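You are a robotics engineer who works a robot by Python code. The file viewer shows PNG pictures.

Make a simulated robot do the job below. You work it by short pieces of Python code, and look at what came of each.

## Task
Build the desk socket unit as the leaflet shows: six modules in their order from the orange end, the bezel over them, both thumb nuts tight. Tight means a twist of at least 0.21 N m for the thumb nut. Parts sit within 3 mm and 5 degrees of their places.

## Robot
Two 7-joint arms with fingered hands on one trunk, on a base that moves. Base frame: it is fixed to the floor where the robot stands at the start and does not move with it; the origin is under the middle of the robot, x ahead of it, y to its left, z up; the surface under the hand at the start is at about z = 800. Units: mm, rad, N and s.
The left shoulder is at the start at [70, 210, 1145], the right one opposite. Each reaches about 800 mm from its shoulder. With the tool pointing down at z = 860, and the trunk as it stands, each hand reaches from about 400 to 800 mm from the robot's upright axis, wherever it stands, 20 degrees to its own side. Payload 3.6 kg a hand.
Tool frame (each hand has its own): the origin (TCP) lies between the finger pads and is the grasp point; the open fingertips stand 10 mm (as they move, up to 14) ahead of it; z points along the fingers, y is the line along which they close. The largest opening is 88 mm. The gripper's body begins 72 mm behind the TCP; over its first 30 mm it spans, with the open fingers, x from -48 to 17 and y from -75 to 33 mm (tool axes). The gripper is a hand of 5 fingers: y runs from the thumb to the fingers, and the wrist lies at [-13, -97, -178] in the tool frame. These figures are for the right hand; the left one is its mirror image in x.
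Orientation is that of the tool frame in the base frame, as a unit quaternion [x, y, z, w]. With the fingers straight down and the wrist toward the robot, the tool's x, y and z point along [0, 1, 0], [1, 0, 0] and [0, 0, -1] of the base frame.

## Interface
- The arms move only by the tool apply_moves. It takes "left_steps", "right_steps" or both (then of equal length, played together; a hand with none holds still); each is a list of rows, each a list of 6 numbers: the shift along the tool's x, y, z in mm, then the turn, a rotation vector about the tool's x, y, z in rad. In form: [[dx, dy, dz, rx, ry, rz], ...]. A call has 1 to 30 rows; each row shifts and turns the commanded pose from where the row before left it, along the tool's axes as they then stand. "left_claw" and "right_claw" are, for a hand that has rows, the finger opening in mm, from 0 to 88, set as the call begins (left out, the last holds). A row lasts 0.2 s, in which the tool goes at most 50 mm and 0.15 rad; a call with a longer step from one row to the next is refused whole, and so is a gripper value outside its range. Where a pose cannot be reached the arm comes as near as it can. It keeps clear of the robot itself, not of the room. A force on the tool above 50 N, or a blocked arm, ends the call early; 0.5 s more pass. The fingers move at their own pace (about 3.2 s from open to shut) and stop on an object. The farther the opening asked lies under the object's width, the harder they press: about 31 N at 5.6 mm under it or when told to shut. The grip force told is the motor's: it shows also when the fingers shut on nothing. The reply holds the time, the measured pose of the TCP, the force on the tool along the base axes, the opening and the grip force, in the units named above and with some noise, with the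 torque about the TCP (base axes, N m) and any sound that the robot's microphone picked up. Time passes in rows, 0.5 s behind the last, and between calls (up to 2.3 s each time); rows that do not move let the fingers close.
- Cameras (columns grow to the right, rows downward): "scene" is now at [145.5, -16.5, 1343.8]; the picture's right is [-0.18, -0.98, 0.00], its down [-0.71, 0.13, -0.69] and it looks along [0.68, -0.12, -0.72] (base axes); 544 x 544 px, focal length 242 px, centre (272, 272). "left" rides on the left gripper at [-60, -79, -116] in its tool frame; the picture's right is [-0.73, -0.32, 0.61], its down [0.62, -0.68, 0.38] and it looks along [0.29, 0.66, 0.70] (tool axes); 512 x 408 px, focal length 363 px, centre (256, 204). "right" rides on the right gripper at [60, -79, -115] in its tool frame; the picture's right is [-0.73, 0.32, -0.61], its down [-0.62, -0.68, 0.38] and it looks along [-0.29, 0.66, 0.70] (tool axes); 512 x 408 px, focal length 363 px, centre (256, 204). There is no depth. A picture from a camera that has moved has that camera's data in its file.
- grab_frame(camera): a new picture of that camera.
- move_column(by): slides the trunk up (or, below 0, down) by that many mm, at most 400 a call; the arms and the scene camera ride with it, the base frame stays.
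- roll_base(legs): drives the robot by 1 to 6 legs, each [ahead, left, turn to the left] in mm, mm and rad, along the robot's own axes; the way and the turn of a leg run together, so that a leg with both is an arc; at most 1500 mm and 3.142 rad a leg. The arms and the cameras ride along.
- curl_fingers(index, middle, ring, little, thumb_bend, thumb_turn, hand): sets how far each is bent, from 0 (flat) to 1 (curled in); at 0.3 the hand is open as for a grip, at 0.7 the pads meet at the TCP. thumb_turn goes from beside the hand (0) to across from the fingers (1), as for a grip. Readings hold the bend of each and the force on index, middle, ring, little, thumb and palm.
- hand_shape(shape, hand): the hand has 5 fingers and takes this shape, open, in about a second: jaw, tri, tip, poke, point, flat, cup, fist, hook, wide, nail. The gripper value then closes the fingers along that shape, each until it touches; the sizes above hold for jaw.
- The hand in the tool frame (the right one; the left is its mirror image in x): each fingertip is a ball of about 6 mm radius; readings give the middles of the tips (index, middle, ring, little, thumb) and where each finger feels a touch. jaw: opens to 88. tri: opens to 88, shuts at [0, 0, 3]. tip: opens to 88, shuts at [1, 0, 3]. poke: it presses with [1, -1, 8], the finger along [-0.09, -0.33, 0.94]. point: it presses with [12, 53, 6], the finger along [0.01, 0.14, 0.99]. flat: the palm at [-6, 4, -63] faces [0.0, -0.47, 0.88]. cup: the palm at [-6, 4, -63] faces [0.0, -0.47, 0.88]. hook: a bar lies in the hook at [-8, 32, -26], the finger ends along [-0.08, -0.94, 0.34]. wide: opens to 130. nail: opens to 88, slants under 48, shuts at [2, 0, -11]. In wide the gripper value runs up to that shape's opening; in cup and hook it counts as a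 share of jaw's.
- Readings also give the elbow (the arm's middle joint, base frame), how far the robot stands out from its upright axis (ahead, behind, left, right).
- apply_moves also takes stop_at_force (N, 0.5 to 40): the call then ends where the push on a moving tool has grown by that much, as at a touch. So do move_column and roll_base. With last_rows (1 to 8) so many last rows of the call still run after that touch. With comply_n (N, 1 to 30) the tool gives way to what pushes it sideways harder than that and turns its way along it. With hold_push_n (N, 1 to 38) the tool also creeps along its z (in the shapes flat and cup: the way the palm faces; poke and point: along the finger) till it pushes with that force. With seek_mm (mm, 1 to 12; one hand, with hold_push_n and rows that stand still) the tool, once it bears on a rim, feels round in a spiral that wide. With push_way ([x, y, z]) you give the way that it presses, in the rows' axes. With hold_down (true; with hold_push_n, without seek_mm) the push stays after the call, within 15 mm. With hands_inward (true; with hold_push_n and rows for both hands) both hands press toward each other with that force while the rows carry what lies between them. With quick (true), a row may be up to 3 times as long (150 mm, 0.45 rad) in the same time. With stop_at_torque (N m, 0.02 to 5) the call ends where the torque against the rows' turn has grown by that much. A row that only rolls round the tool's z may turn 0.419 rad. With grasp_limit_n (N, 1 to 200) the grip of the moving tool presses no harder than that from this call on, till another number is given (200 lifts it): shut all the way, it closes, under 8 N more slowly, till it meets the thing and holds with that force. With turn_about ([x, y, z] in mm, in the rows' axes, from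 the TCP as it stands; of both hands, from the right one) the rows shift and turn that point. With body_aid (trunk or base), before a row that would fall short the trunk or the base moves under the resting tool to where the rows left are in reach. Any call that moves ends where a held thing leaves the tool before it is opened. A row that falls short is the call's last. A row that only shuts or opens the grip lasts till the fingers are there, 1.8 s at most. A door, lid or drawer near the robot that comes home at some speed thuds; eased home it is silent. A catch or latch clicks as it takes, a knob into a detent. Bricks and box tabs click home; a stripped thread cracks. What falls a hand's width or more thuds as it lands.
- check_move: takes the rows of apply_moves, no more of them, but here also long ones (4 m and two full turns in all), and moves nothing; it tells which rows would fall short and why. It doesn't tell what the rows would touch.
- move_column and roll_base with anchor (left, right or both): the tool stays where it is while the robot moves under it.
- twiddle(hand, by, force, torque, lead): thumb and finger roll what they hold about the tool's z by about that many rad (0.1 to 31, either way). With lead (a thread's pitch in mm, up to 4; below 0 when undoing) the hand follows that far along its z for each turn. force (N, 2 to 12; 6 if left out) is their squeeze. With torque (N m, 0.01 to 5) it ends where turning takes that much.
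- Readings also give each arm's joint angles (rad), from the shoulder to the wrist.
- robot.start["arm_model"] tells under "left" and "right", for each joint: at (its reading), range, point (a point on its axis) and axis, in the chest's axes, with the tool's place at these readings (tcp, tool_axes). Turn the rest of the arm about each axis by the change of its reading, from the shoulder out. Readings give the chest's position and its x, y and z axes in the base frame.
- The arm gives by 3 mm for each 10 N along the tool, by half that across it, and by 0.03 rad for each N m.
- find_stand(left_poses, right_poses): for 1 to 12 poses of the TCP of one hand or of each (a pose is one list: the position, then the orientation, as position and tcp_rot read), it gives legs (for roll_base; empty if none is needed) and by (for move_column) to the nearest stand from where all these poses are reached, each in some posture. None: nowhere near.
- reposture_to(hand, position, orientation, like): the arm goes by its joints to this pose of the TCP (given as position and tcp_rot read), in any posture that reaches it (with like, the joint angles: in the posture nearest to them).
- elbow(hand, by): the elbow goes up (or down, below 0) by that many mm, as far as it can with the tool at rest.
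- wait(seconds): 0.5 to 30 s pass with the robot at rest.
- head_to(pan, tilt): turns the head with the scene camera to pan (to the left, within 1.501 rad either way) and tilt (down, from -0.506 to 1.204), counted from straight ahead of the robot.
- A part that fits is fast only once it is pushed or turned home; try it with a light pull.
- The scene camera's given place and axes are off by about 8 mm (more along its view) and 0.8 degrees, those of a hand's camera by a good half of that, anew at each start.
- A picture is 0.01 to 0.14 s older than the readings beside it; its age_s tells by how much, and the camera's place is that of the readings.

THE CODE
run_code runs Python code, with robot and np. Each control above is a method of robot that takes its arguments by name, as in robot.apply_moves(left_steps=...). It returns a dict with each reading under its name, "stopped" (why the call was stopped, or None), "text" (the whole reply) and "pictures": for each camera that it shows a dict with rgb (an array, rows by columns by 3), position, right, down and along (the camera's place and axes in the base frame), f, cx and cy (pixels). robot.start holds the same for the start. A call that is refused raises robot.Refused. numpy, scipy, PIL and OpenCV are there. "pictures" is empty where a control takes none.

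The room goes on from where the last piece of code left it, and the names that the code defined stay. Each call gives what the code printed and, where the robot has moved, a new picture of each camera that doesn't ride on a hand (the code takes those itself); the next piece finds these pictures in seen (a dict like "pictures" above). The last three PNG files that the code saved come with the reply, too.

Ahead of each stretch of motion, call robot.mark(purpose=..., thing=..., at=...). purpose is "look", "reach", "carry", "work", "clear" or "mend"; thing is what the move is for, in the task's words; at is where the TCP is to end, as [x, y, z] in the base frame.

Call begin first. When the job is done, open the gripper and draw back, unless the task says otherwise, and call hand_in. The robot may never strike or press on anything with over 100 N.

Request:
begin()

```text
The code runs in /workdir/runs/start0.
t: 0.0
left_position: [524.2, 220.2, 1039.3]
left_tcp_rot: [0.707, 0.707, -0.001, 0.0]
left_wrist_force: [-0.6, 0.2, -0.1]
left_wrist_torque: [0.01, 0.03, 0.03]
left_finger_gap: 87.8
left_grip_force: 0.1
left_shape: jaw
left_bend: [0.3, 0.3, 0.3, 0.3, 0.3, 0.97]
left_finger forces: [0.0, 0.1, 0.0, 0.0, 0.0, 0.2]
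left_fingertips: [[-5.2, 49.0, 2.4], [8.6, 50.1, 2.5], [23.8, 50.4, 0.4], [35.7, 47.4, -16.0], [-0.3, -49.8, 0.7]]
left_joint angles: [1.618, 1.037, -1.382, 2.042, 1.15, -1.412, 1.009]
left_elbow: [251.6, 458.3, 1159.3]
right_position: [509.0, -252.9, 1085.2]
right_tcp_rot: [0.707, 0.708, -0.001, -0.001]
right_wrist_force: [0.0, -0.3, 0.5]
right_wrist_torque: [-0.02, 0.02, 0.01]
right_finger_gap: 87.8
right_grip_force: 0.1
right_shape: jaw
right_bend: [0.3, 0.3, 0.3, 0.3, 0.3, 0.97]
right_finger forces: [0.1, 0.0, 0.0, 0.0, 0.0, 0.0]
right_fingertips: [[4.9, 49.1, 2.3], [-9.0, 50.4, 2.5], [-23.5, 49.5, 0.4], [-35.9, 48.2, -16.4], [-0.1, -51.0, 0.9]]
right_joint angles: [1.834, 1.131, -1.484, 2.037, -1.834, 1.412, -2.222]
right_elbow: [220.6, -473.5, 1187.2]
trunk travel left (down, up): [-681.0, 259.0]
robot x, y, heading: [-4.6, 0.4, 0.002]
stands out: [588.0, 267.0, 528.0, 543.0]
chest position: [2.6, 0.2, 1143.3]
chest axes: [[1.0, 0.0, -0.0026], [0.0, 1.0, 0.0001], [0.0026, -0.0001, 1.0]]
head pan, tilt: [-0.176, 0.803]
at 0 s; pictures: scene
```

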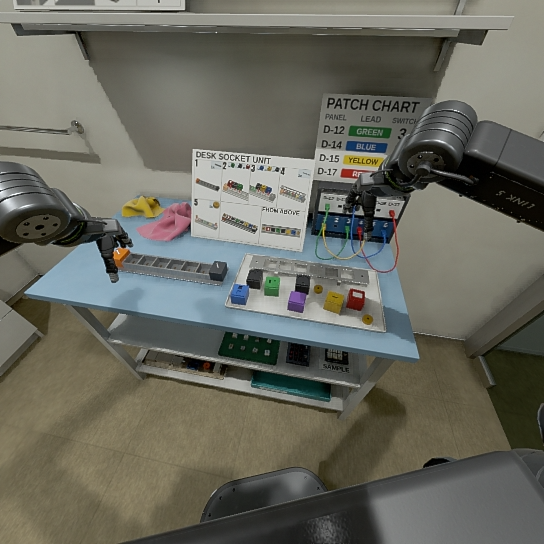

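```python
from PIL import Image
import cv2, json
print(robot.start.keys())
print(json.dumps(robot.start['arm_model'])[:3000])
P={}
for c in ['scene','left','right']:
    r=robot.grab_frame(camera=c)
    P[c]=r['pictures'][c]
    print({k:v for k,v in P[c].items() if k!='rgb'})
def crop(p,box,s,name):
    im=Image.fromarray(p['rgb'] if isinstance(p,dict) else p).crop(box)
    im=im.resize((int(im.width*s),int(im.height*s)),Image.LANCZOS); im.save(name)
crop(P['scene'],(180,140,325,260),7,'a.png')
crop(P['left'],(0,0,512,408),2,'b.png')
crop(P['right'],(0,0,512,408),2,'c.png')
```

```text
dict_keys(['stopped', 'text', 't', 'left_position', 'left_tcp_rot', 'left_wrist_force', 'left_wrist_torque', 'left_finger_gap', 'left_grip_force', 'left_shape', 'left_bend', 'left_finger forces', 'left_fingertips', 'left_joint angles', 'left_elbow', 'right_position', 'right_tcp_rot', 'right_wrist_force', 'right_wrist_torque', 'right_finger_gap', 'right_grip_force', 'right_shape', 'right_bend', 'right_finger forces', 'right_fingertips', 'right_joint angles', 'right_elbow', 'trunk travel left (down, up)', 'robot x, y, heading', 'stands out', 'chest position', 'chest axes', 'head pan, tilt', 'pictures', 'arm_model'])
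{"left": {"at": [1.61705, 1.0369, -1.38213, 2.04116, 1.15017, -1.41232, 1.00915], "range": [[-1.15192, 2.96706], [-0.40143, 2.56563], [-2.56563, 2.56563], [0.03491, 2.51327], [-2.86234, 2.86234], [-1.41372, 1.41372], [-3.00197, 3.00197]], "point": [[67.0, 142.5, 0.3], [67.0, 210.4, 0.3], [113.8, 289.6, 2.6], [247.2, 460.0, 14.6], [319.4, 397.8, 36.2], [421.2, 232.3, 74.3], [454.5, 232.3, 30.5]], "axis": [[0.0, -1.0, 0.0001], [-0.0488, 0.0001, 0.9988], [-0.5083, -0.8609, -0.0248], [0.2093, -0.0956, -0.9732], [-0.5143, 0.8357, -0.1926], [-0.6738, -0.5327, -0.5121], [-0.6051, 0.0001, 0.7961]], "slides": [false, false, false, false, false, false, false], "tcp": [518.8, 219.7, -103.1], "tool_axes": [[0.0, 1.0, -0.0001], [1.0, 0.0, 0.0041], [0.0041, -0.0001, -1.0]]}, "right": {"at": [1.83504, 1.13185, -1.4837, 2.03715, -1.83417, 1.41215, -2.22268], "range": [[-1.15192, 2.96706], [-0.40143, 2.56563], [-2.56563, 2.56563], [0.03491, 2.51327], [-2.86234, 2.86234], [-1.41372, 1.41372], [-3.00197, 3.00197]], "point": [[67.0, -142.2, 0.3], [67.0, -210.2, 0.3], [104.7, -293.5, 10.7], [217.4, -475.5, 44.1], [292.5, -420.3, 73.3], [405.8, -264.8, 120.2], [439.1, -264.8, 76.4]], "axis": [[0.0, -1.0, 0.0001], [0.2636, -0.0001, -0.9646], [0.41, -0.9052, 0.1122], [-0.3386, -0.0369, 0.9402], [0.5721, 0.7852, 0.2368], [-0.6331, 0.6064, -0.4812], [0.6053, 0.0003, -0.796]], "slides": [false, false, false, false, false, false, false], "tcp": [503.4, -252.2, -57.2], "tool_axes": [[-0.0004, 1.0, 0.0], [1.0, 0.0004, 0.0043], [0.0043, 0.0, -1.0]]}}
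{'position': array([ 145.5,  -16.5, 1343.8]), 'right': array([-1.753e-01, -9.845e-01,  3.000e-04]), 'down': array([-0.7098,  0.1261, -0.693 ]), 'along': array([ 0.6823, -0.1217, -0.7209]), 'f': 241.7, 'cx': 272.0, 'cy': 272.0, 'age_s': 0.024}
{'position': array([ 446.2,  159.8, 1155.1]), 'right': array([-0.3231, -0.725 , -0.6082]), 'down': array([-0.6814,  0.6242, -0.3822]), 'along': array([ 0.6567,  0.291 , -0.6957]), 'f': 363.3, 'cx': 256.0, 'cy': 204.0, 'age_s': 0.04}
{'position': array([ 428.4, -192.2, 1200.8]), 'right': array([ 0.3236, -0.7265,  0.6062]), 'down': array([-0.6822, -0.6232, -0.3826]), 'along': array([ 0.6557, -0.2897, -0.6972]), 'f': 363.3, 'cx': 256.0, 'cy': 204.0, 'age_s': 0.026}
at 0 s; pictures: a.png, b.png, c.png
```

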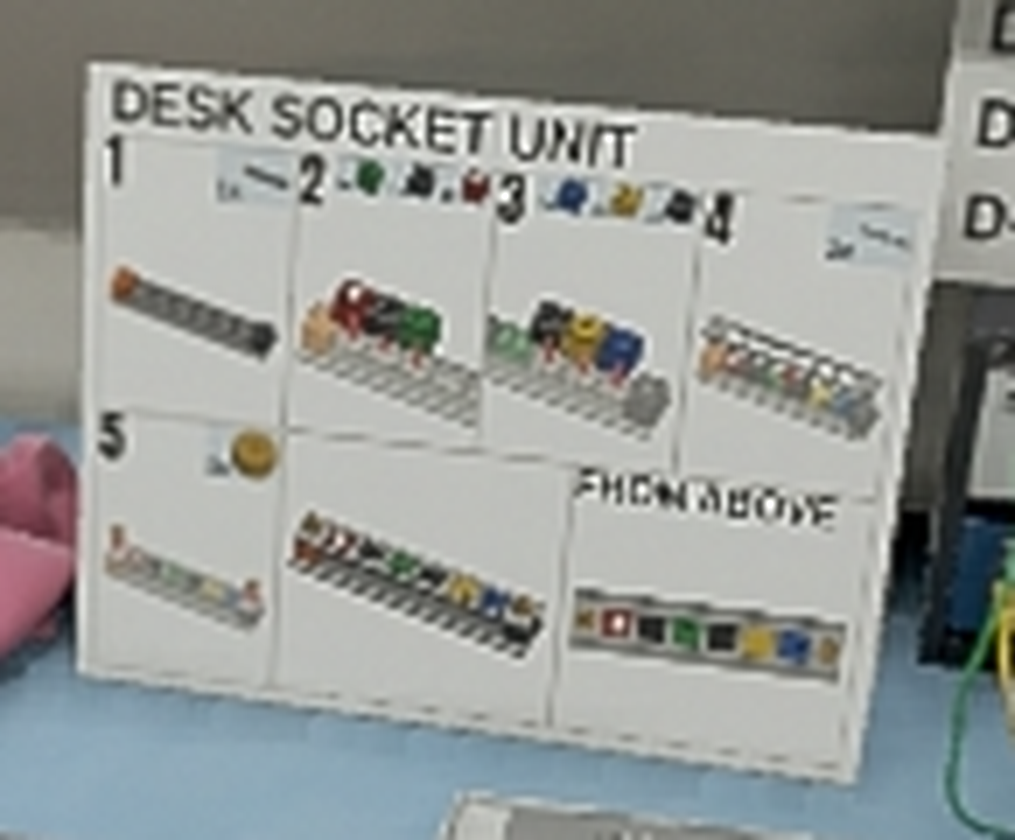

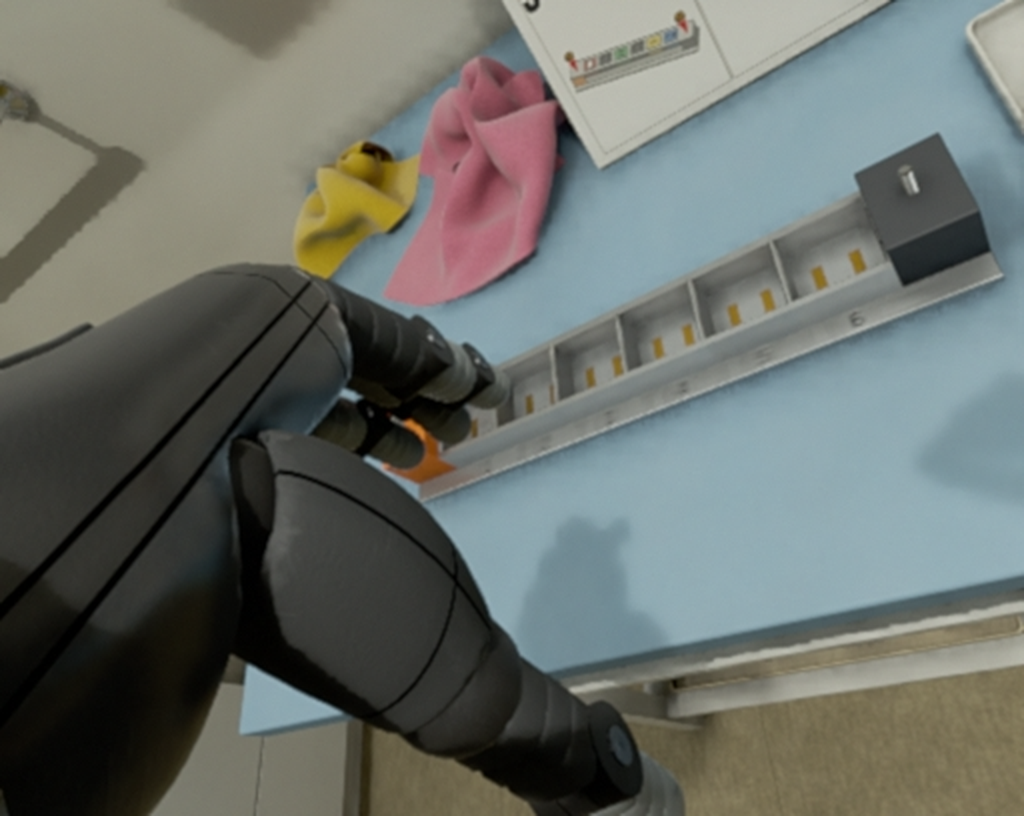

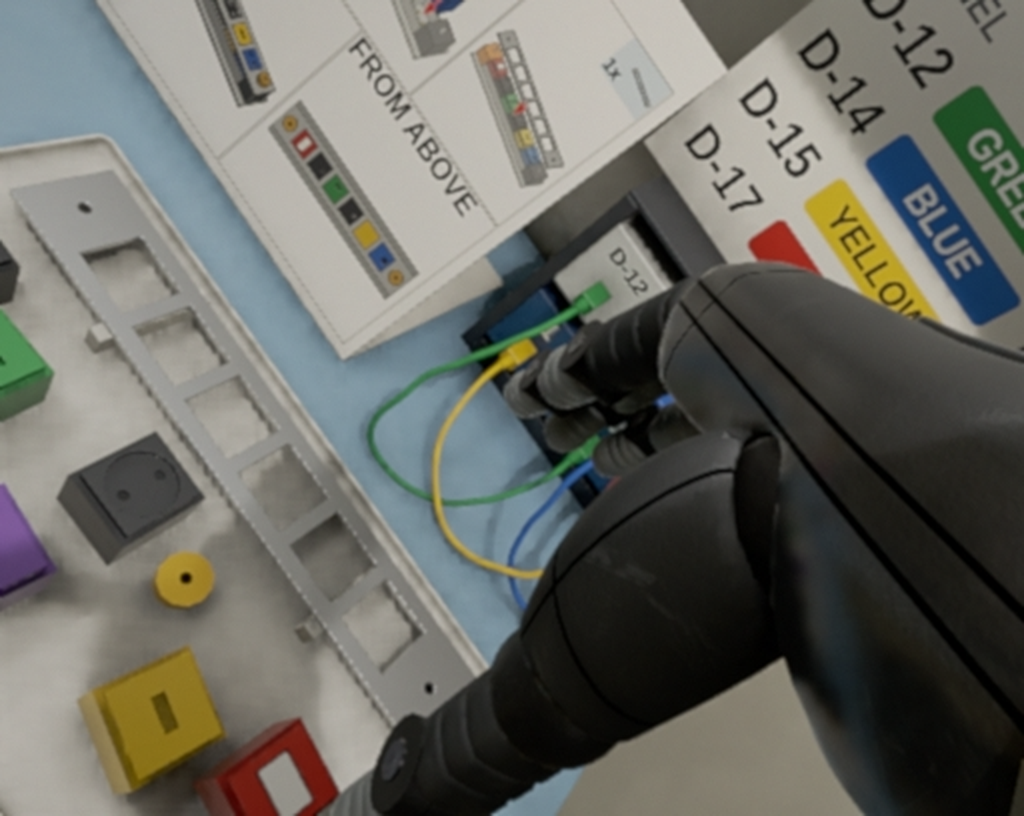

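```python
def avg(c,n=8):
    ims=[];
    for i in range(n):
        p=robot.grab_frame(camera=c)['pictures'][c]; ims.append(p['rgb'].astype(float))
    p=dict(p); p['rgb']=np.clip(np.mean(ims,0),0,255).astype(np.uint8); return p
for c in ['scene','left','right']: P[c]=avg(c)
P0=dict(P)
crop(P['scene'],(215,245,395,345),7,'a.png')
crop(P['scene'],(95,230,245,305),8,'b.png')
im=Image.fromarray(P['right']['rgb']).crop((70,0,370,190)).resize((1500,950),Image.LANCZOS).rotate(55,expand=True,resample=Image.BICUBIC); im.save('c.png')
print(robot.grab_frame(camera='scene')['text'])
```

```text
taken
at 0 s; pictures: a.png, b.png, c.png
```

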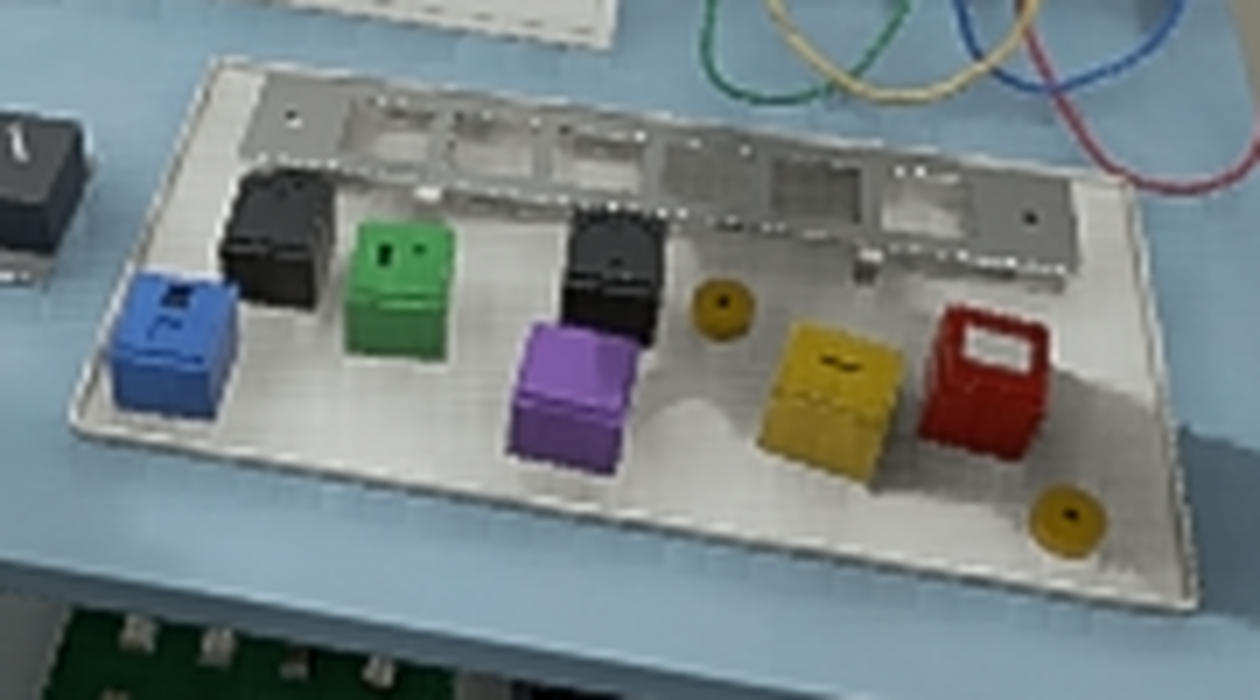

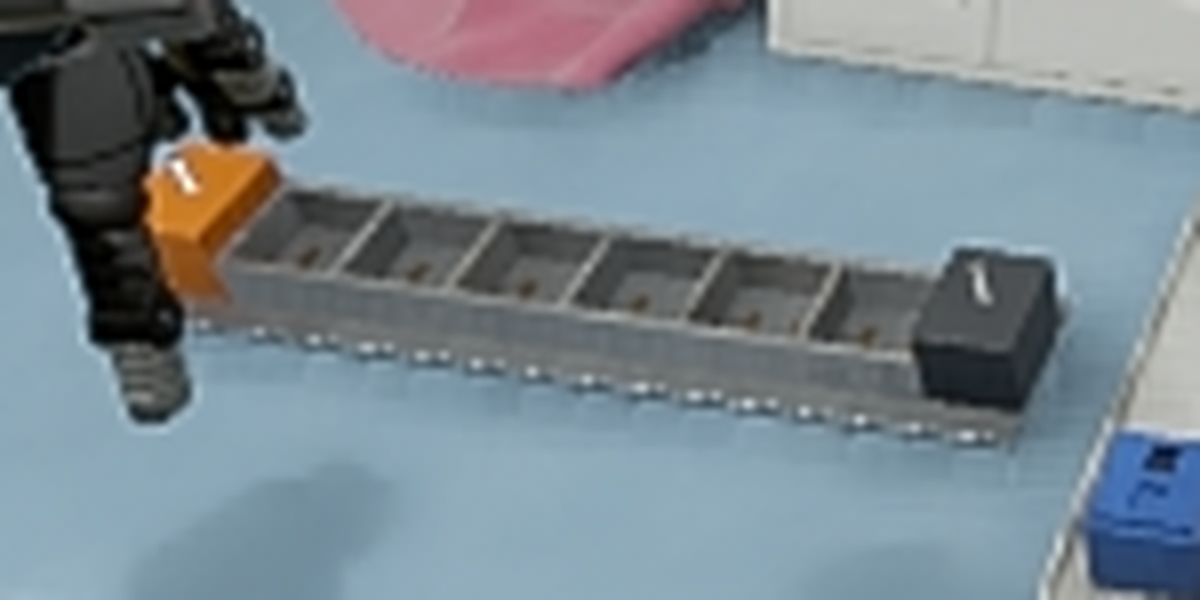

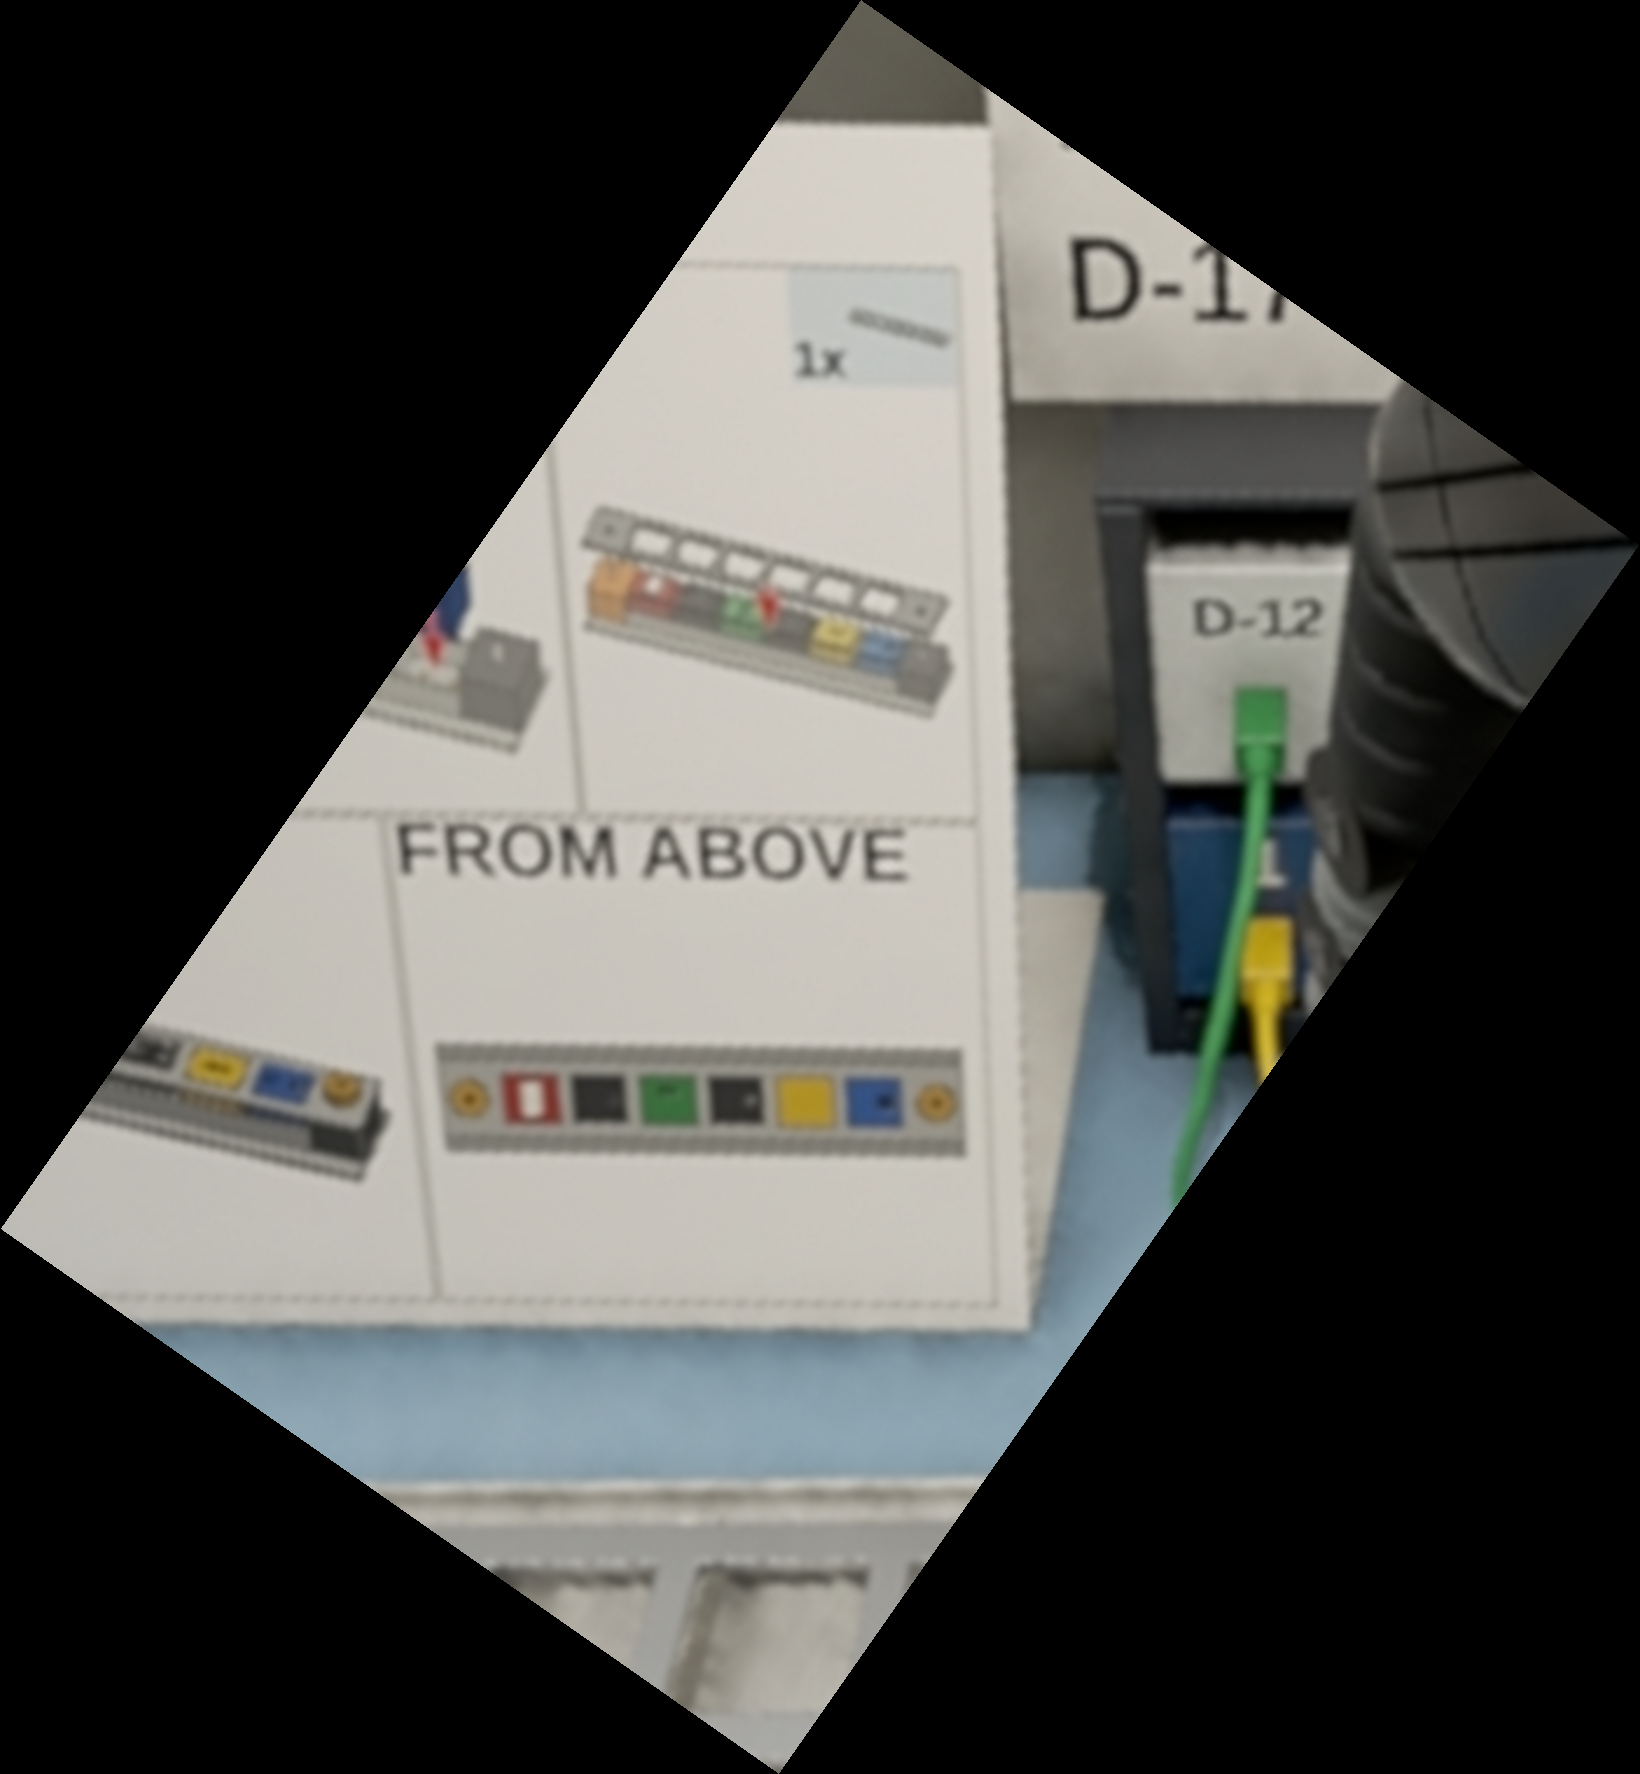

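```python
from scipy.spatial.transform import Rotation as Rot
from PIL import ImageDraw
def ray(p,u,v):
    d=p['along']+p['right']*(u-p['cx'])/p['f']+p['down']*(v-p['cy'])/p['f']; return np.array(p['position'],float),d/np.linalg.norm(d)
def onz(p,u,v,z):
    o,d=ray(p,u,v); return o+d*(z-o[2])/d[2]
def proj(p,X):
    X=np.asarray(X,float)-p['position']; w=X@p['along']
    return np.stack([p['cx']+p['f']*(X@p['right'])/w,p['cy']+p['f']*(X@p['down'])/w],-1)
def tri(obs):
    A=np.zeros((3,3));b=np.zeros(3)
    for p,u,v in obs:
        o,d=ray(p,u,v);M=np.eye(3)-np.outer(d,d);A+=M;b+=M@o
    X=np.linalg.solve(A,b)
    return X,[np.round(proj(p,X)-[u,v],2) for p,u,v in obs]
def ortho(p,z,xr,yr,s,name=None,grid=20,gain=1):
    # picture: up=+x, left=+y ; continuous pixel coords (pixel centre at +0.5)
    H=int((xr[1]-xr[0])*s);W=int((yr[1]-yr[0])*s)
    xs=xr[1]-(np.arange(H)+.5)/s; ys=yr[1]-(np.arange(W)+.5)/s
    X,Y=np.meshgrid(xs,ys,indexing='ij')
    uv=proj(p,np.stack([X,Y,np.full_like(X,z)],-1))-0.5
    im=cv2.remap(p['rgb'],uv[...,0].astype(np.float32),uv[...,1].astype(np.float32),cv2.INTER_CUBIC)
    if gain!=1: im=(255*(im/255.)**(1/gain)).astype(np.uint8)
    im=Image.fromarray(im); d=ImageDraw.Draw(im,'RGBA')
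    if grid:
        for x in range(int(np.ceil(xr[0]/grid))*grid,int(xr[1])+1,grid):
            d.line([(0,(xr[1]-x)*s),(W,(xr[1]-x)*s)],fill=(255,0,255,70)); d.text((2,(xr[1]-x)*s),str(x),fill=(255,0,0,255))
        for y in range(int(np.ceil(yr[0]/grid))*grid,int(yr[1])+1,grid):
            d.line([((yr[1]-y)*s,0),((yr[1]-y)*s,H)],fill=(255,0,255,70)); d.text(((yr[1]-y)*s+2,2),str(y),fill=(255,0,0,255))
    if name: im.save(name)
    return im
S,L,R_=P0['scene'],P0['left'],P0['right']
# common points
print('stud top',tri([(S,95+978/8,230+267/8),(L,905/2,171/2)]))
print('rail near right corner',tri([(S,95+1011/8,230+447/8),(L,1003/2,275/2)]))
print('block top near-left',tri([(S,95+914/8,230+335/8),(L,888/2,250/2)]))
print('block top near-right',tri([(S,95+1013/8,230+346/8),(L,980/2,209/2)]))
print('nut1',tri([(S,215+723/7,245+301/7),(R_,186/2,578/2)]))
print('bezel hole L',tri([(S,215+293/7,245+118/7),(R_,84/2,207/2)]))
print('bezel hole R',tri([(S,215+1031/7,245+217/7),(R_,429/2,688/2)]))
print('yellow',tri([(S,215+840/7,245+362/7),(R_,164/2,711/2)]))
print('red',tri([(S,215+997/7,245+350/7),(R_,285/2,783/2)]))
print('leaflet corner',tri([(S,215+611/7,245+47/7),(R_,343/2,358/2)]))
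ortho(S,840,(400,720),(-400,340),2,'a.png')
ortho(L,825,(480,700),(-20,380),3.5,'b.png')
ortho(R_,840,(440,700),(-380,-20),4,'c.png')
```

```text
stud top (array([692.80661633,  53.33718194, 836.67267744]), [array([ 0.21, -0.72]), array([0.53, 2.25])])
rail near right corner (array([644.61431533,  49.78958544, 786.43482979]), [array([ 0.29, -0.6 ]), array([0.14, 2.02])])
block top near-left (array([676.35732295,  80.62395821, 819.3183226 ]), [array([ 0.1 , -0.24]), array([0.09, 0.74])])
block top near-right (array([659.25897332,  43.52636026, 824.25245578]), [array([ 0.1 , -0.26]), array([0.11, 0.85])])
nut1 (array([ 559.22912465, -228.76958988,  813.34783318]), [array([1.42, 0.51]), array([-1.52, -3.94])])
bezel hole L (array([692.48385249, -66.49520257, 819.23006023]), [array([0.2 , 0.24]), array([ 0.07, -0.98])])
bezel hole R (array([ 578.68986665, -372.67908884,  818.6912719 ]), [array([ 2.21, -0.12]), array([-3.68, -4.04])])
yellow (array([ 497.31295016, -250.11883021,  847.07687222]), [array([1.87, 0.38]), array([-2.66, -5.02])])
red (array([ 497.44809402, -314.43569655,  841.20604101]), [array([2.16, 0.05]), array([-3.62, -4.8 ])])
leaflet corner (array([ 747.88596767, -231.18737946,  788.42474182]), [array([0.19, 0.15]), array([-0.03, -0.65])])
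at 0 s; pictures: a.png, b.png, c.png
```

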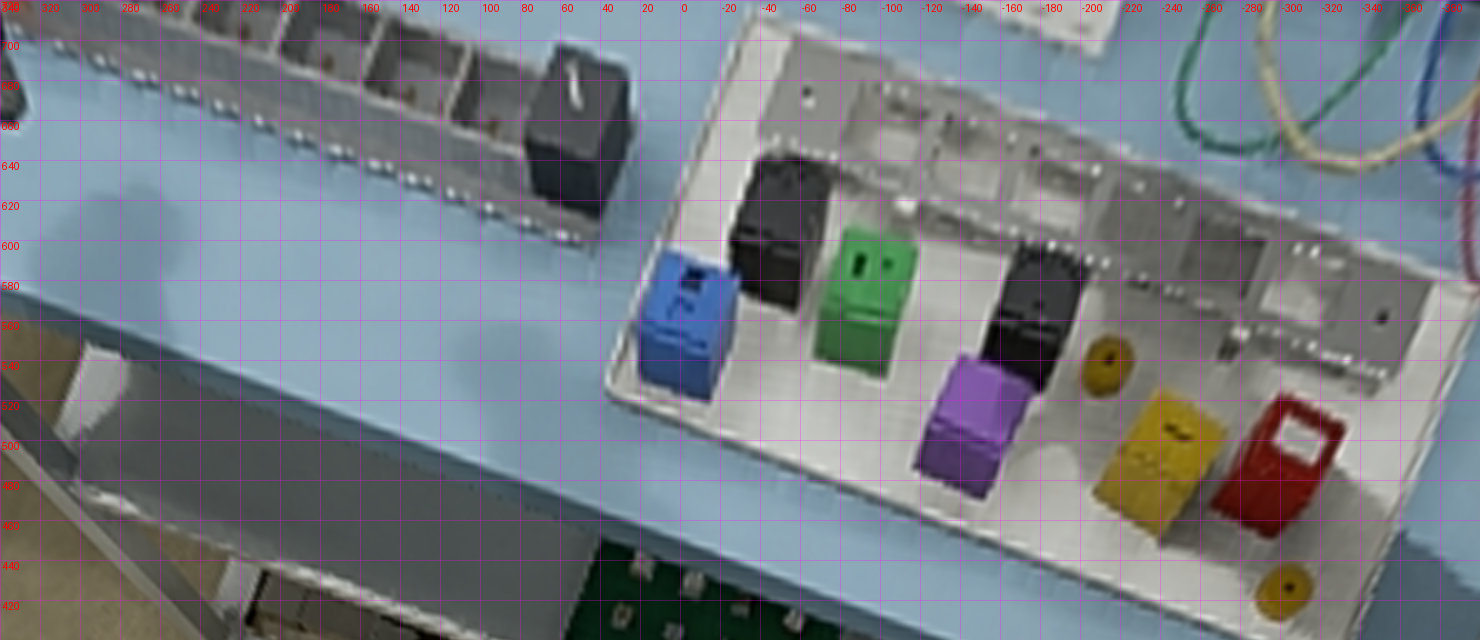

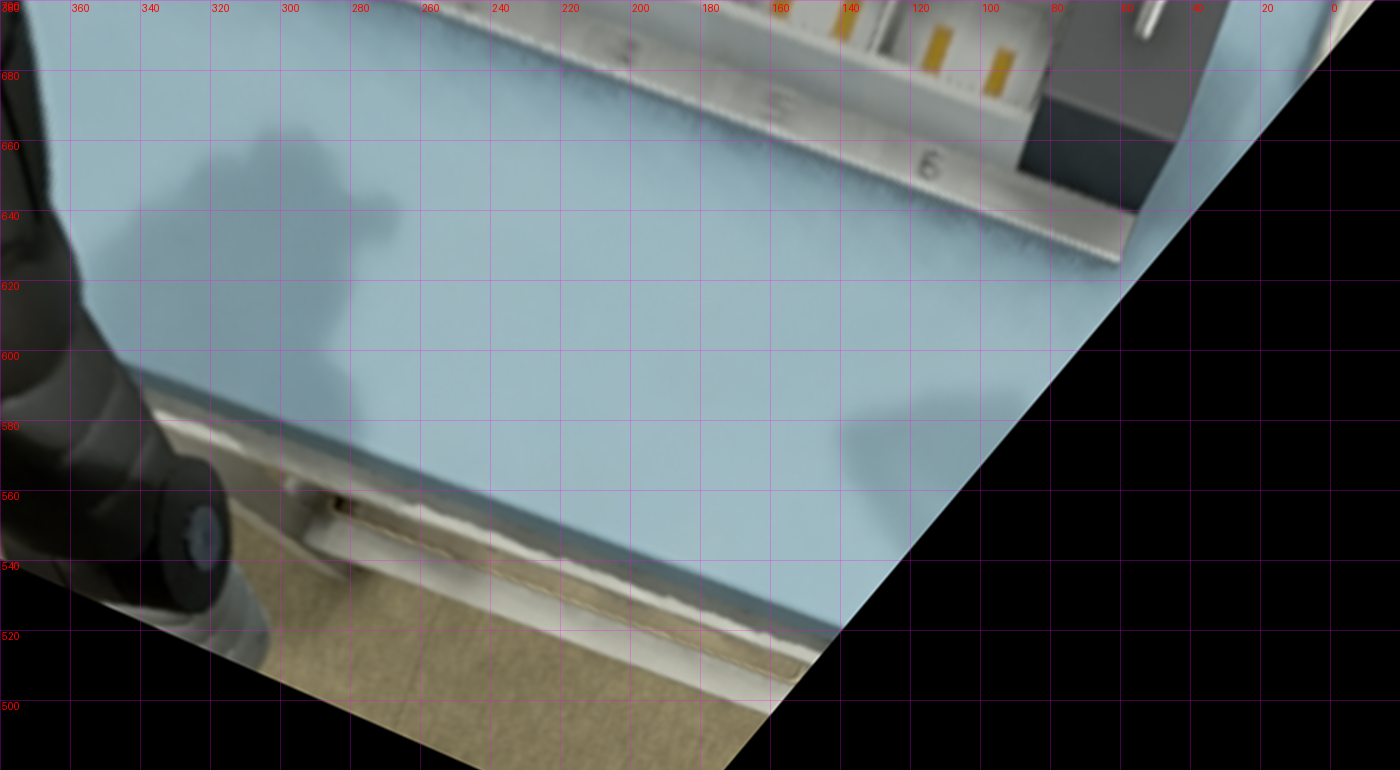

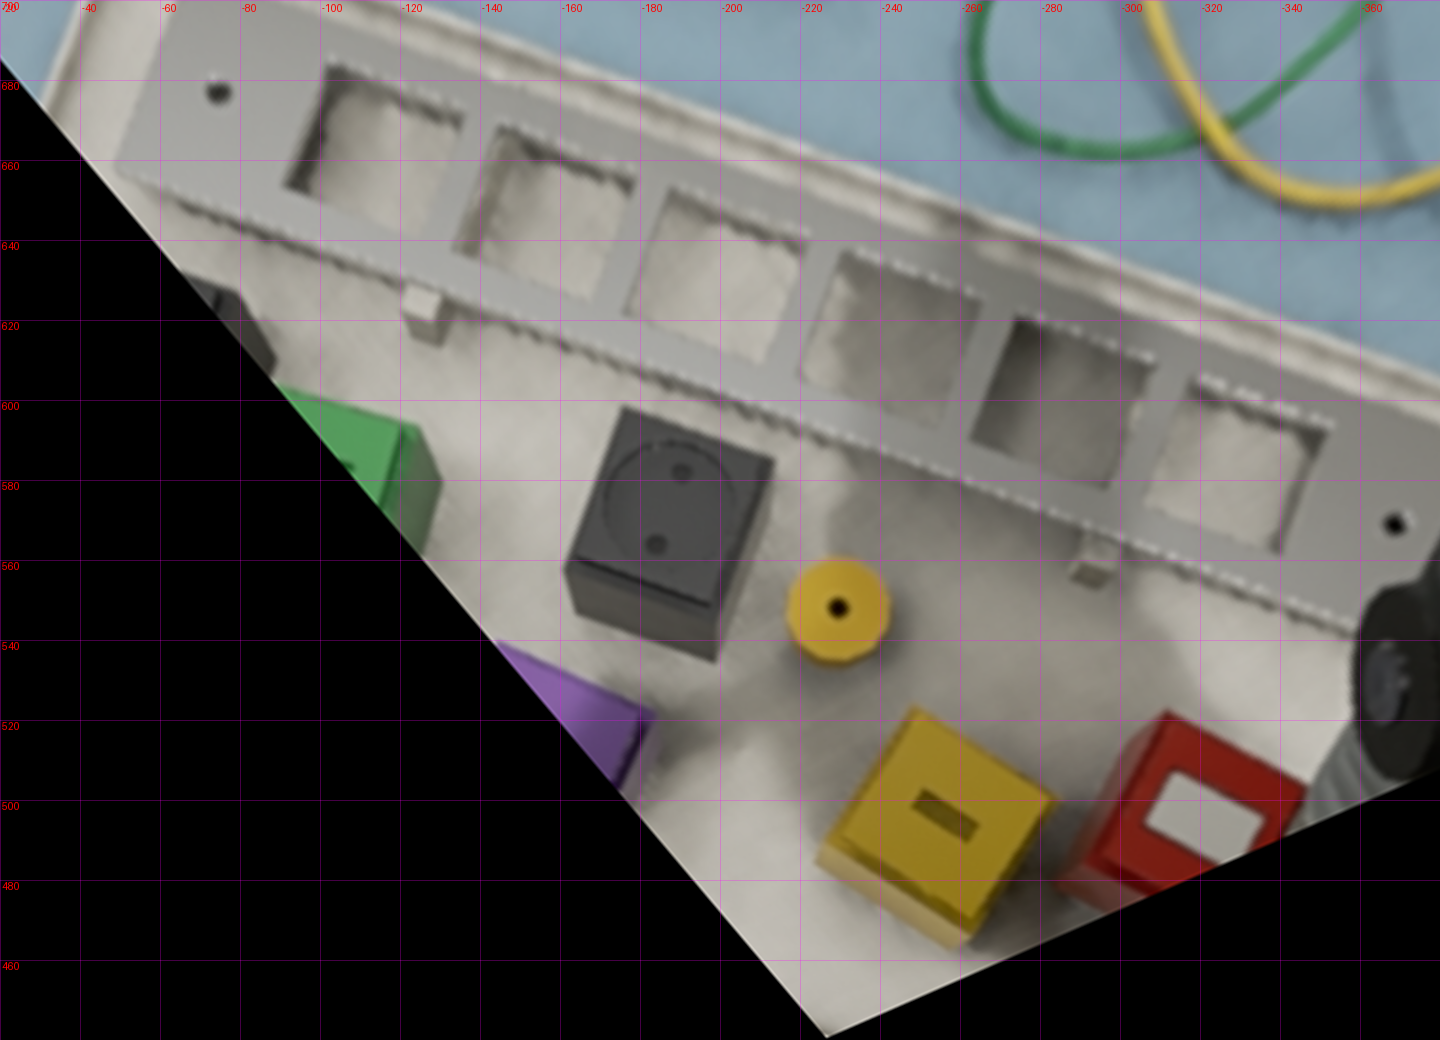

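```python
TH=np.radians(-20.0)
def Tf():
    c,s=np.cos(TH),np.sin(TH); return np.array([[c,-s,0],[s,c,0],[0,0,1.]])
def B(X): return np.asarray(X,float)@Tf().T   # bench -> base
def T(X): return np.asarray(X,float)@Tf()     # base -> bench
def tcam(p):
    q=dict(p)
    for k in ['position','right','down','along']: q[k]=T(p[k])
    return q
ortho(tcam(L),818,(560,690),(250,660),4,'a.png')
ortho(tcam(S),838,(480,720),(-200,280),3,'b.png')
ortho(tcam(R_),838,(500,720),(-180,220),4,'c.png',gain=1.3)
for z in (200,250,300): print(onz(S,290,467,z))
```

```text
[231.81249573 -99.8580072  200.        ]
[228.03943682 -96.21410061 250.        ]
[224.2663779  -92.57019402 300.        ]
at 0 s; pictures: a.png, b.png, c.png
```

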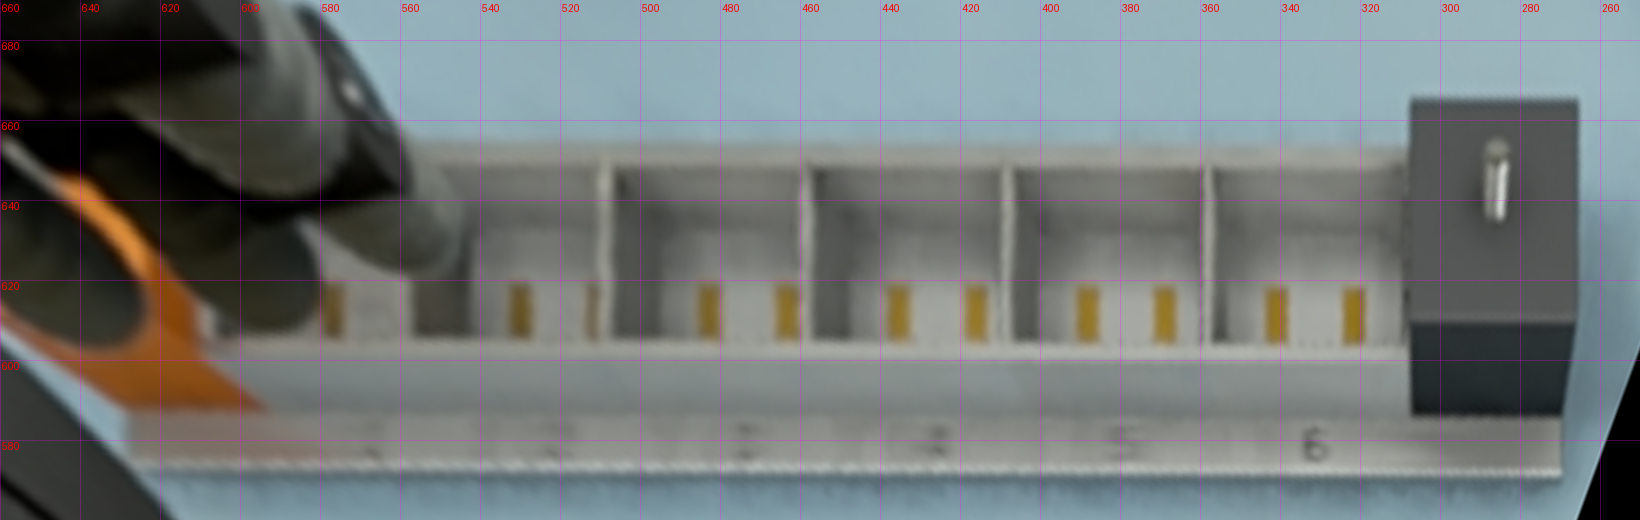

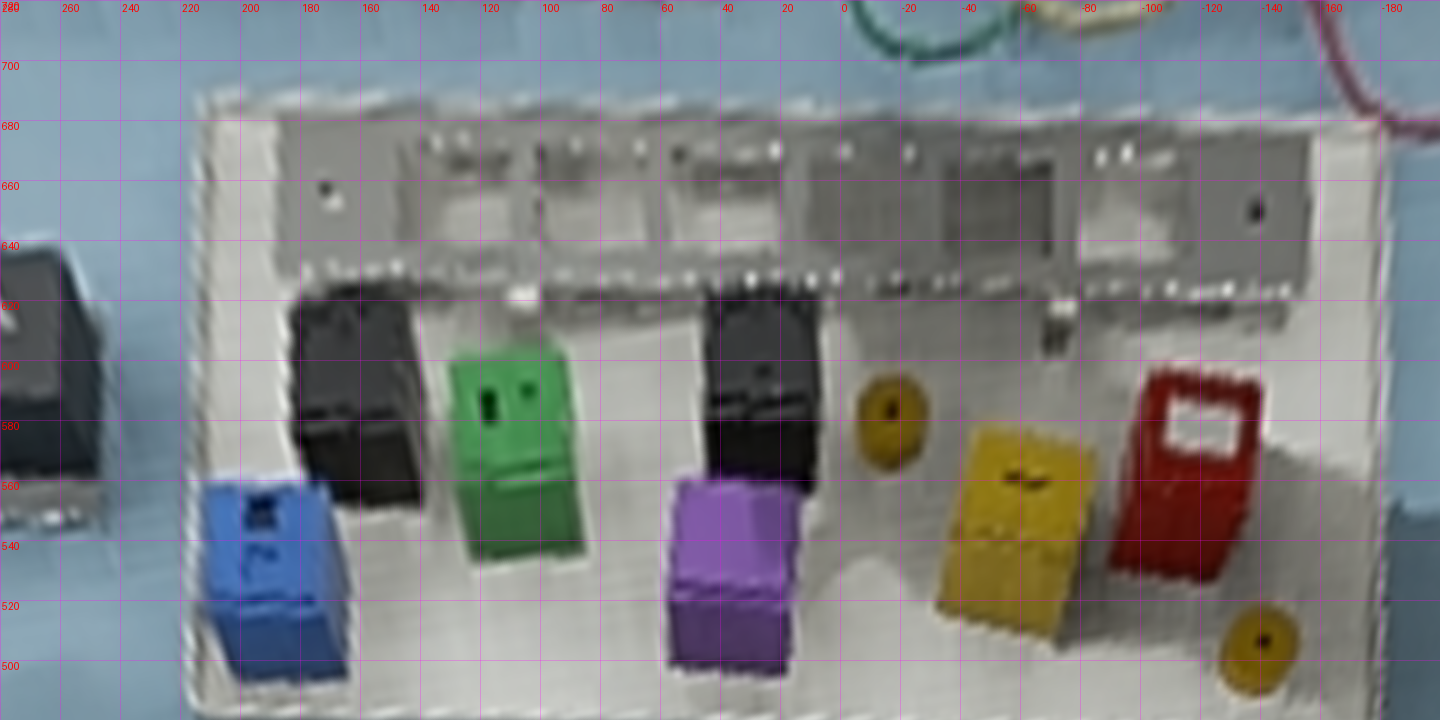

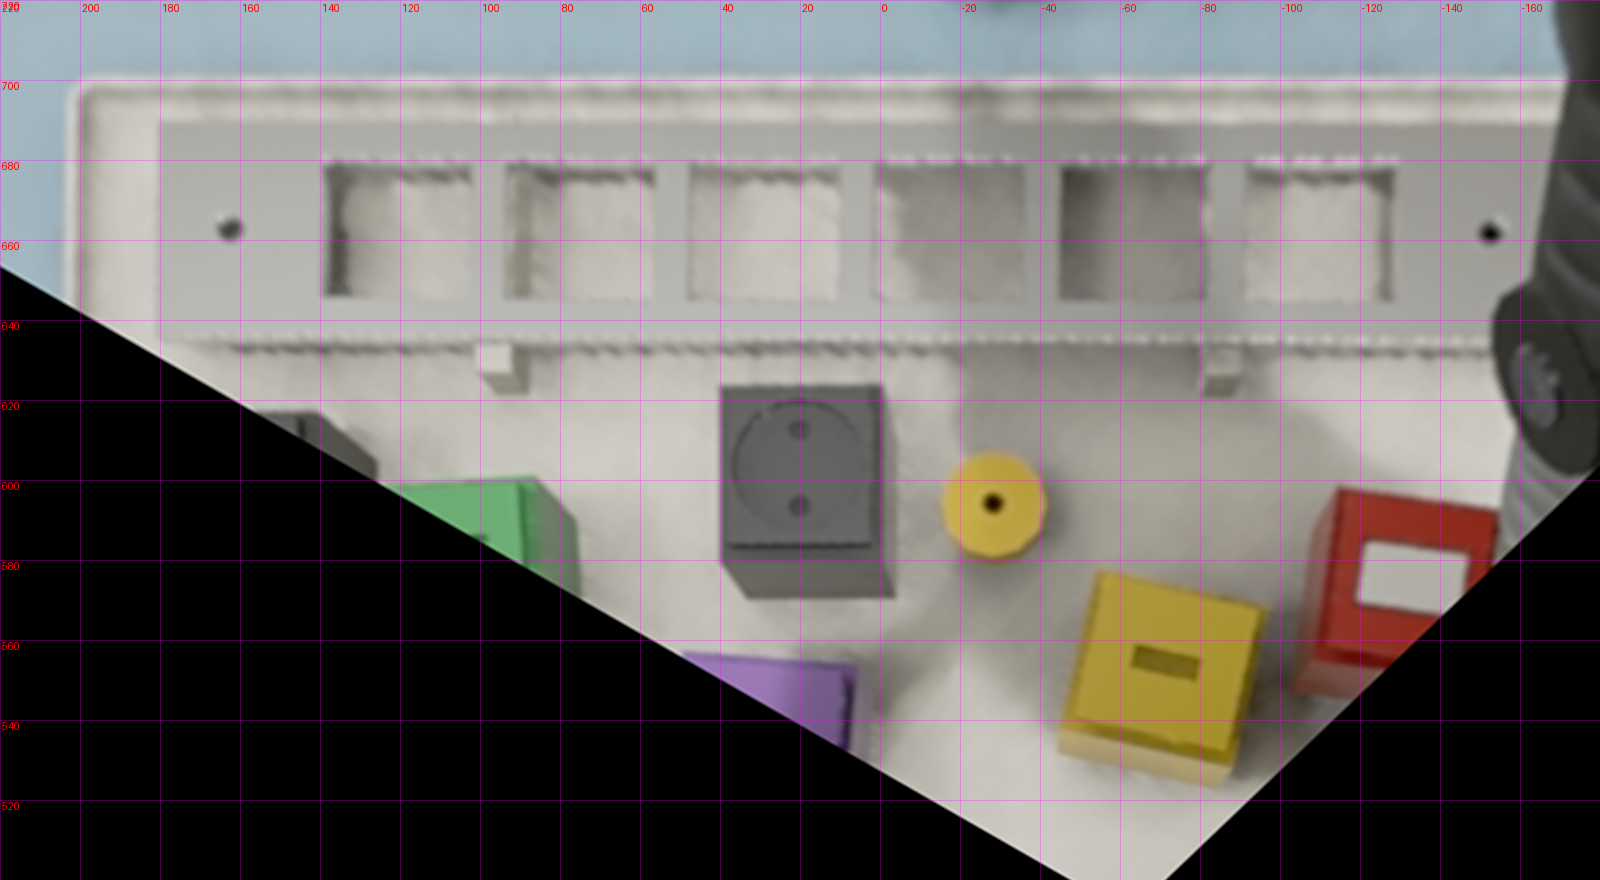

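```python
from scipy.optimize import least_squares
AM=robot.start['arm_model']
def fk(h,q,pts=False):
    m=AM[h]; R=np.eye(3); t=np.zeros(3); J=[]
    for i in range(7):
        a=np.array(m['axis'][i]);a=a/np.linalg.norm(a); p=np.array(m['point'][i])
        J.append(R@p+t)
        Ri=Rot.from_rotvec(a*(q[i]-m['at'][i])).as_matrix()
        t=R@(p-Ri@p)+t; R=R@Ri
    X=R@np.array(m['tcp'])+t; A=R@np.array(m['tool_axes']).T
    return (X,A,np.array(J)) if pts else (X,A)
R0=np.array([[0,1,0],[1,0,0],[0,0,-1.]]).T
def Rz(d): return Rot.from_euler('z',d,degrees=True).as_matrix()
def Rb(yaw): return Tf()@Rz(yaw)@R0     # tool orientation in base for a yaw in bench axes
def ik(h,X,A,q0):
    lo,hi=np.array(AM[h]['range']).T
    def f(q):
        x,a=fk(h,q); return np.r_[x-X,300*Rot.from_matrix(a@A.T).as_rotvec(),0.5*(q-q0),0.6*q[5]**3]
    s=least_squares(f,np.clip(q0,lo+1e-3,hi-1e-3),bounds=(lo,hi)); return s.x,np.linalg.norm(s.fun[:6])
poses=dict(red=(577,-131,830,-99),redup=(577,-131,900,-99),s1=(627,583,830,0),s1up=(627,583,900,0),blk2=(600,162,830,-90),blue=(540,190,830,-90),yel=(554,-70,830,-103),s6=(627,333,900,0),bez=(675,5,810,0),bezup=(675,5,880,0),bez2=(627,458,840,0),nut1=(600,-25,810,-45),stud=(627,630,850,0))
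for F0,L0 in [(110,110),(130,60),(130,100)]:
    print(F0,L0); q=np.array(AM['left']['at'])
    for k,(f,l,z,y) in poses.items():
        q,e=ik('left',np.array([f-F0-5,l-L0,z-1143.]),Rz(y)@R0,q)
        print('  ',k,np.round(q,2),round(e,1),np.round(fk('left',q,True)[2][3]))
pl=[list(B(p[:3]))+list(Rot.from_matrix(Rb(p[3])).as_quat()) for p in list(poses.values())[:13] if p!=poses['redup']]
print(robot.find_stand(left_poses=pl))
```

```text
110 110
   red [ 1.28 -0.27 -1.61  0.84  1.78 -0.91 -0.78] 0.0 [343. 100. -83.]
   redup [ 1.56 -0.25 -1.82  0.96  2.14 -0.84 -0.74] 0.0 [357. 108.  -9.]
   s1 [ 1.5   1.39 -1.93  1.57  1.33 -0.52  0.35] 0.0 [149. 507. -15.]
   s1up [ 1.67  1.45 -1.89  1.65  1.39 -0.72  0.29] 0.0 [130. 512.  -2.]
   blk2 [ 1.43  0.63 -1.81  1.62  1.92 -0.75 -0.82] 0.0 [328. 369. -43.]
   blue [ 1.54  0.78 -1.98  1.9   1.85 -0.62 -0.71] 0.0 [303. 408. -17.]
   yel [ 1.48 -0.05 -1.92  1.23  2.08 -0.69 -0.79] 0.0 [370. 167. -35.]
   s6 [ 1.95  0.96 -2.26  2.07  0.88 -0.91  1.42] 0.0 [255. 449.  55.]
   bez [ 1.72 -0.25 -2.39  1.23  1.23 -0.82  1.82] 0.0 [359. 114.  24.]
   bezup [ 2.   -0.32 -2.49  1.33  1.53 -0.71  1.77] 0.0 [337.  98.  98.]
   bez2 [ 2.02  1.14 -2.57  1.88  0.82 -0.56  1.22] 0.0 [207. 482.  41.]
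   nut1 [ 1.67 -0.04 -2.22  1.52  0.93 -0.55  1.31] 0.0 [373. 174.  15.]
   stud [ 1.73  1.4  -2.15  1.44  1.64 -0.52  0.03] 0.0 [146. 508.  -3.]
130 60
   red [ 1.3  -0.04 -1.66  1.21  1.7  -0.84 -0.6 ] 0.0 [361. 169. -82.]
   redup [ 1.59 -0.04 -1.81  1.3   2.   -0.76 -0.58] 0.0 [373. 171.  -1.]
   s1 [ 1.53  1.45 -1.97  1.48  1.58 -0.49  0.04] 0.0 [130. 512. -13.]
   s1up [ 1.67  1.52 -1.89  1.56  1.55 -0.71  0.05] 0.0 [110. 516.  -4.]
   blk2 [ 1.46  0.79 -1.86  1.73  1.96 -0.74 -0.9 ] 0.0 [301. 409. -33.]
   blue [ 1.57  0.95 -2.03  1.98  1.89 -0.63 -0.83] 0.0 [266. 445. -12.]
   yel [ 1.54  0.12 -1.97  1.49  2.01 -0.61 -0.71] 0.0 [374. 219. -21.]
   s6 [ 1.93  1.17 -2.22  2.12  0.88 -0.91  1.23] 0.0 [204. 484.  33.]
   bez [ 1.78 -0.1  -2.39  1.49  1.06 -0.84  1.98] 0.0 [368. 159.  44.]
   bezup [ 2.07 -0.19 -2.5   1.59  1.33 -0.69  1.96] 0.0 [339. 135. 124.]
   bez2 [ 2.06  1.32 -2.57  1.86  0.95 -0.53  0.93] 0.0 [160. 503.  23.]
   nut1 [ 1.64  0.16 -2.17  1.73  0.77 -0.64  1.33] 0.0 [374. 234.   7.]
   stud [ 1.58  1.45 -1.97  1.31  1.86 -0.56 -0.28] 0.0 [131. 512. -10.]
130 100
   red [ 1.29 -0.19 -1.64  1.03  1.72 -0.86 -0.65] 0.0 [351. 125. -84.]
   redup [ 1.57 -0.17 -1.81  1.13  2.04 -0.79 -0.61] 0.0 [364. 129.  -6.]
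   s1 [ 1.49  1.45 -1.92  1.62  1.33 -0.52  0.32] 0.0 [129. 512. -14.]
   s1up [ 1.63  1.53 -1.84  1.69  1.39 -0.73  0.25] 0.0 [109. 516.  -5.]
   blk2 [ 1.43  0.7  -1.81  1.72  1.87 -0.73 -0.77] 0.0 [317. 385. -42.]
   blue [ 1.53  0.85 -1.98  1.98  1.77 -0.61 -0.66] 0.0 [289. 423. -19.]
   yel [ 1.49  0.   -1.92  1.37  1.98 -0.65 -0.68] 0.0 [372. 184. -33.]
   s6 [ 1.98  1.03 -2.29  2.15  0.84 -0.93  1.42] 0.0 [237. 462.  54.]
   bez [ 1.77 -0.24 -2.41  1.36  1.18 -0.83  1.94] 0.0 [359. 120.  39.]
   bezup [ 2.05 -0.31 -2.49  1.46  1.46 -0.69  1.89] 0.0 [332. 101. 114.]
   bez2 [ 2.04  1.24 -2.57  1.94  0.81 -0.59  1.16] 0.0 [181. 495.  31.]
   nut1 [ 1.67  0.01 -2.2   1.63  0.83 -0.62  1.38] 0.0 [374. 189.  14.]
   stud [ 1.73  1.47 -2.12  1.48  1.63 -0.53 -0.  ] 0.0 [125. 513.  -6.]
{'stopped': None, 'text': 'legs: [[225.0, 0.0, 0.0], [0.0, 0.0, -0.262]]\nby: 0.0', 'legs': [[225.0, 0.0, 0.0], [0.0, 0.0, -0.262]], 'by': 0.0, 'pictures': {}}
at 0 s; pictures: scene
```

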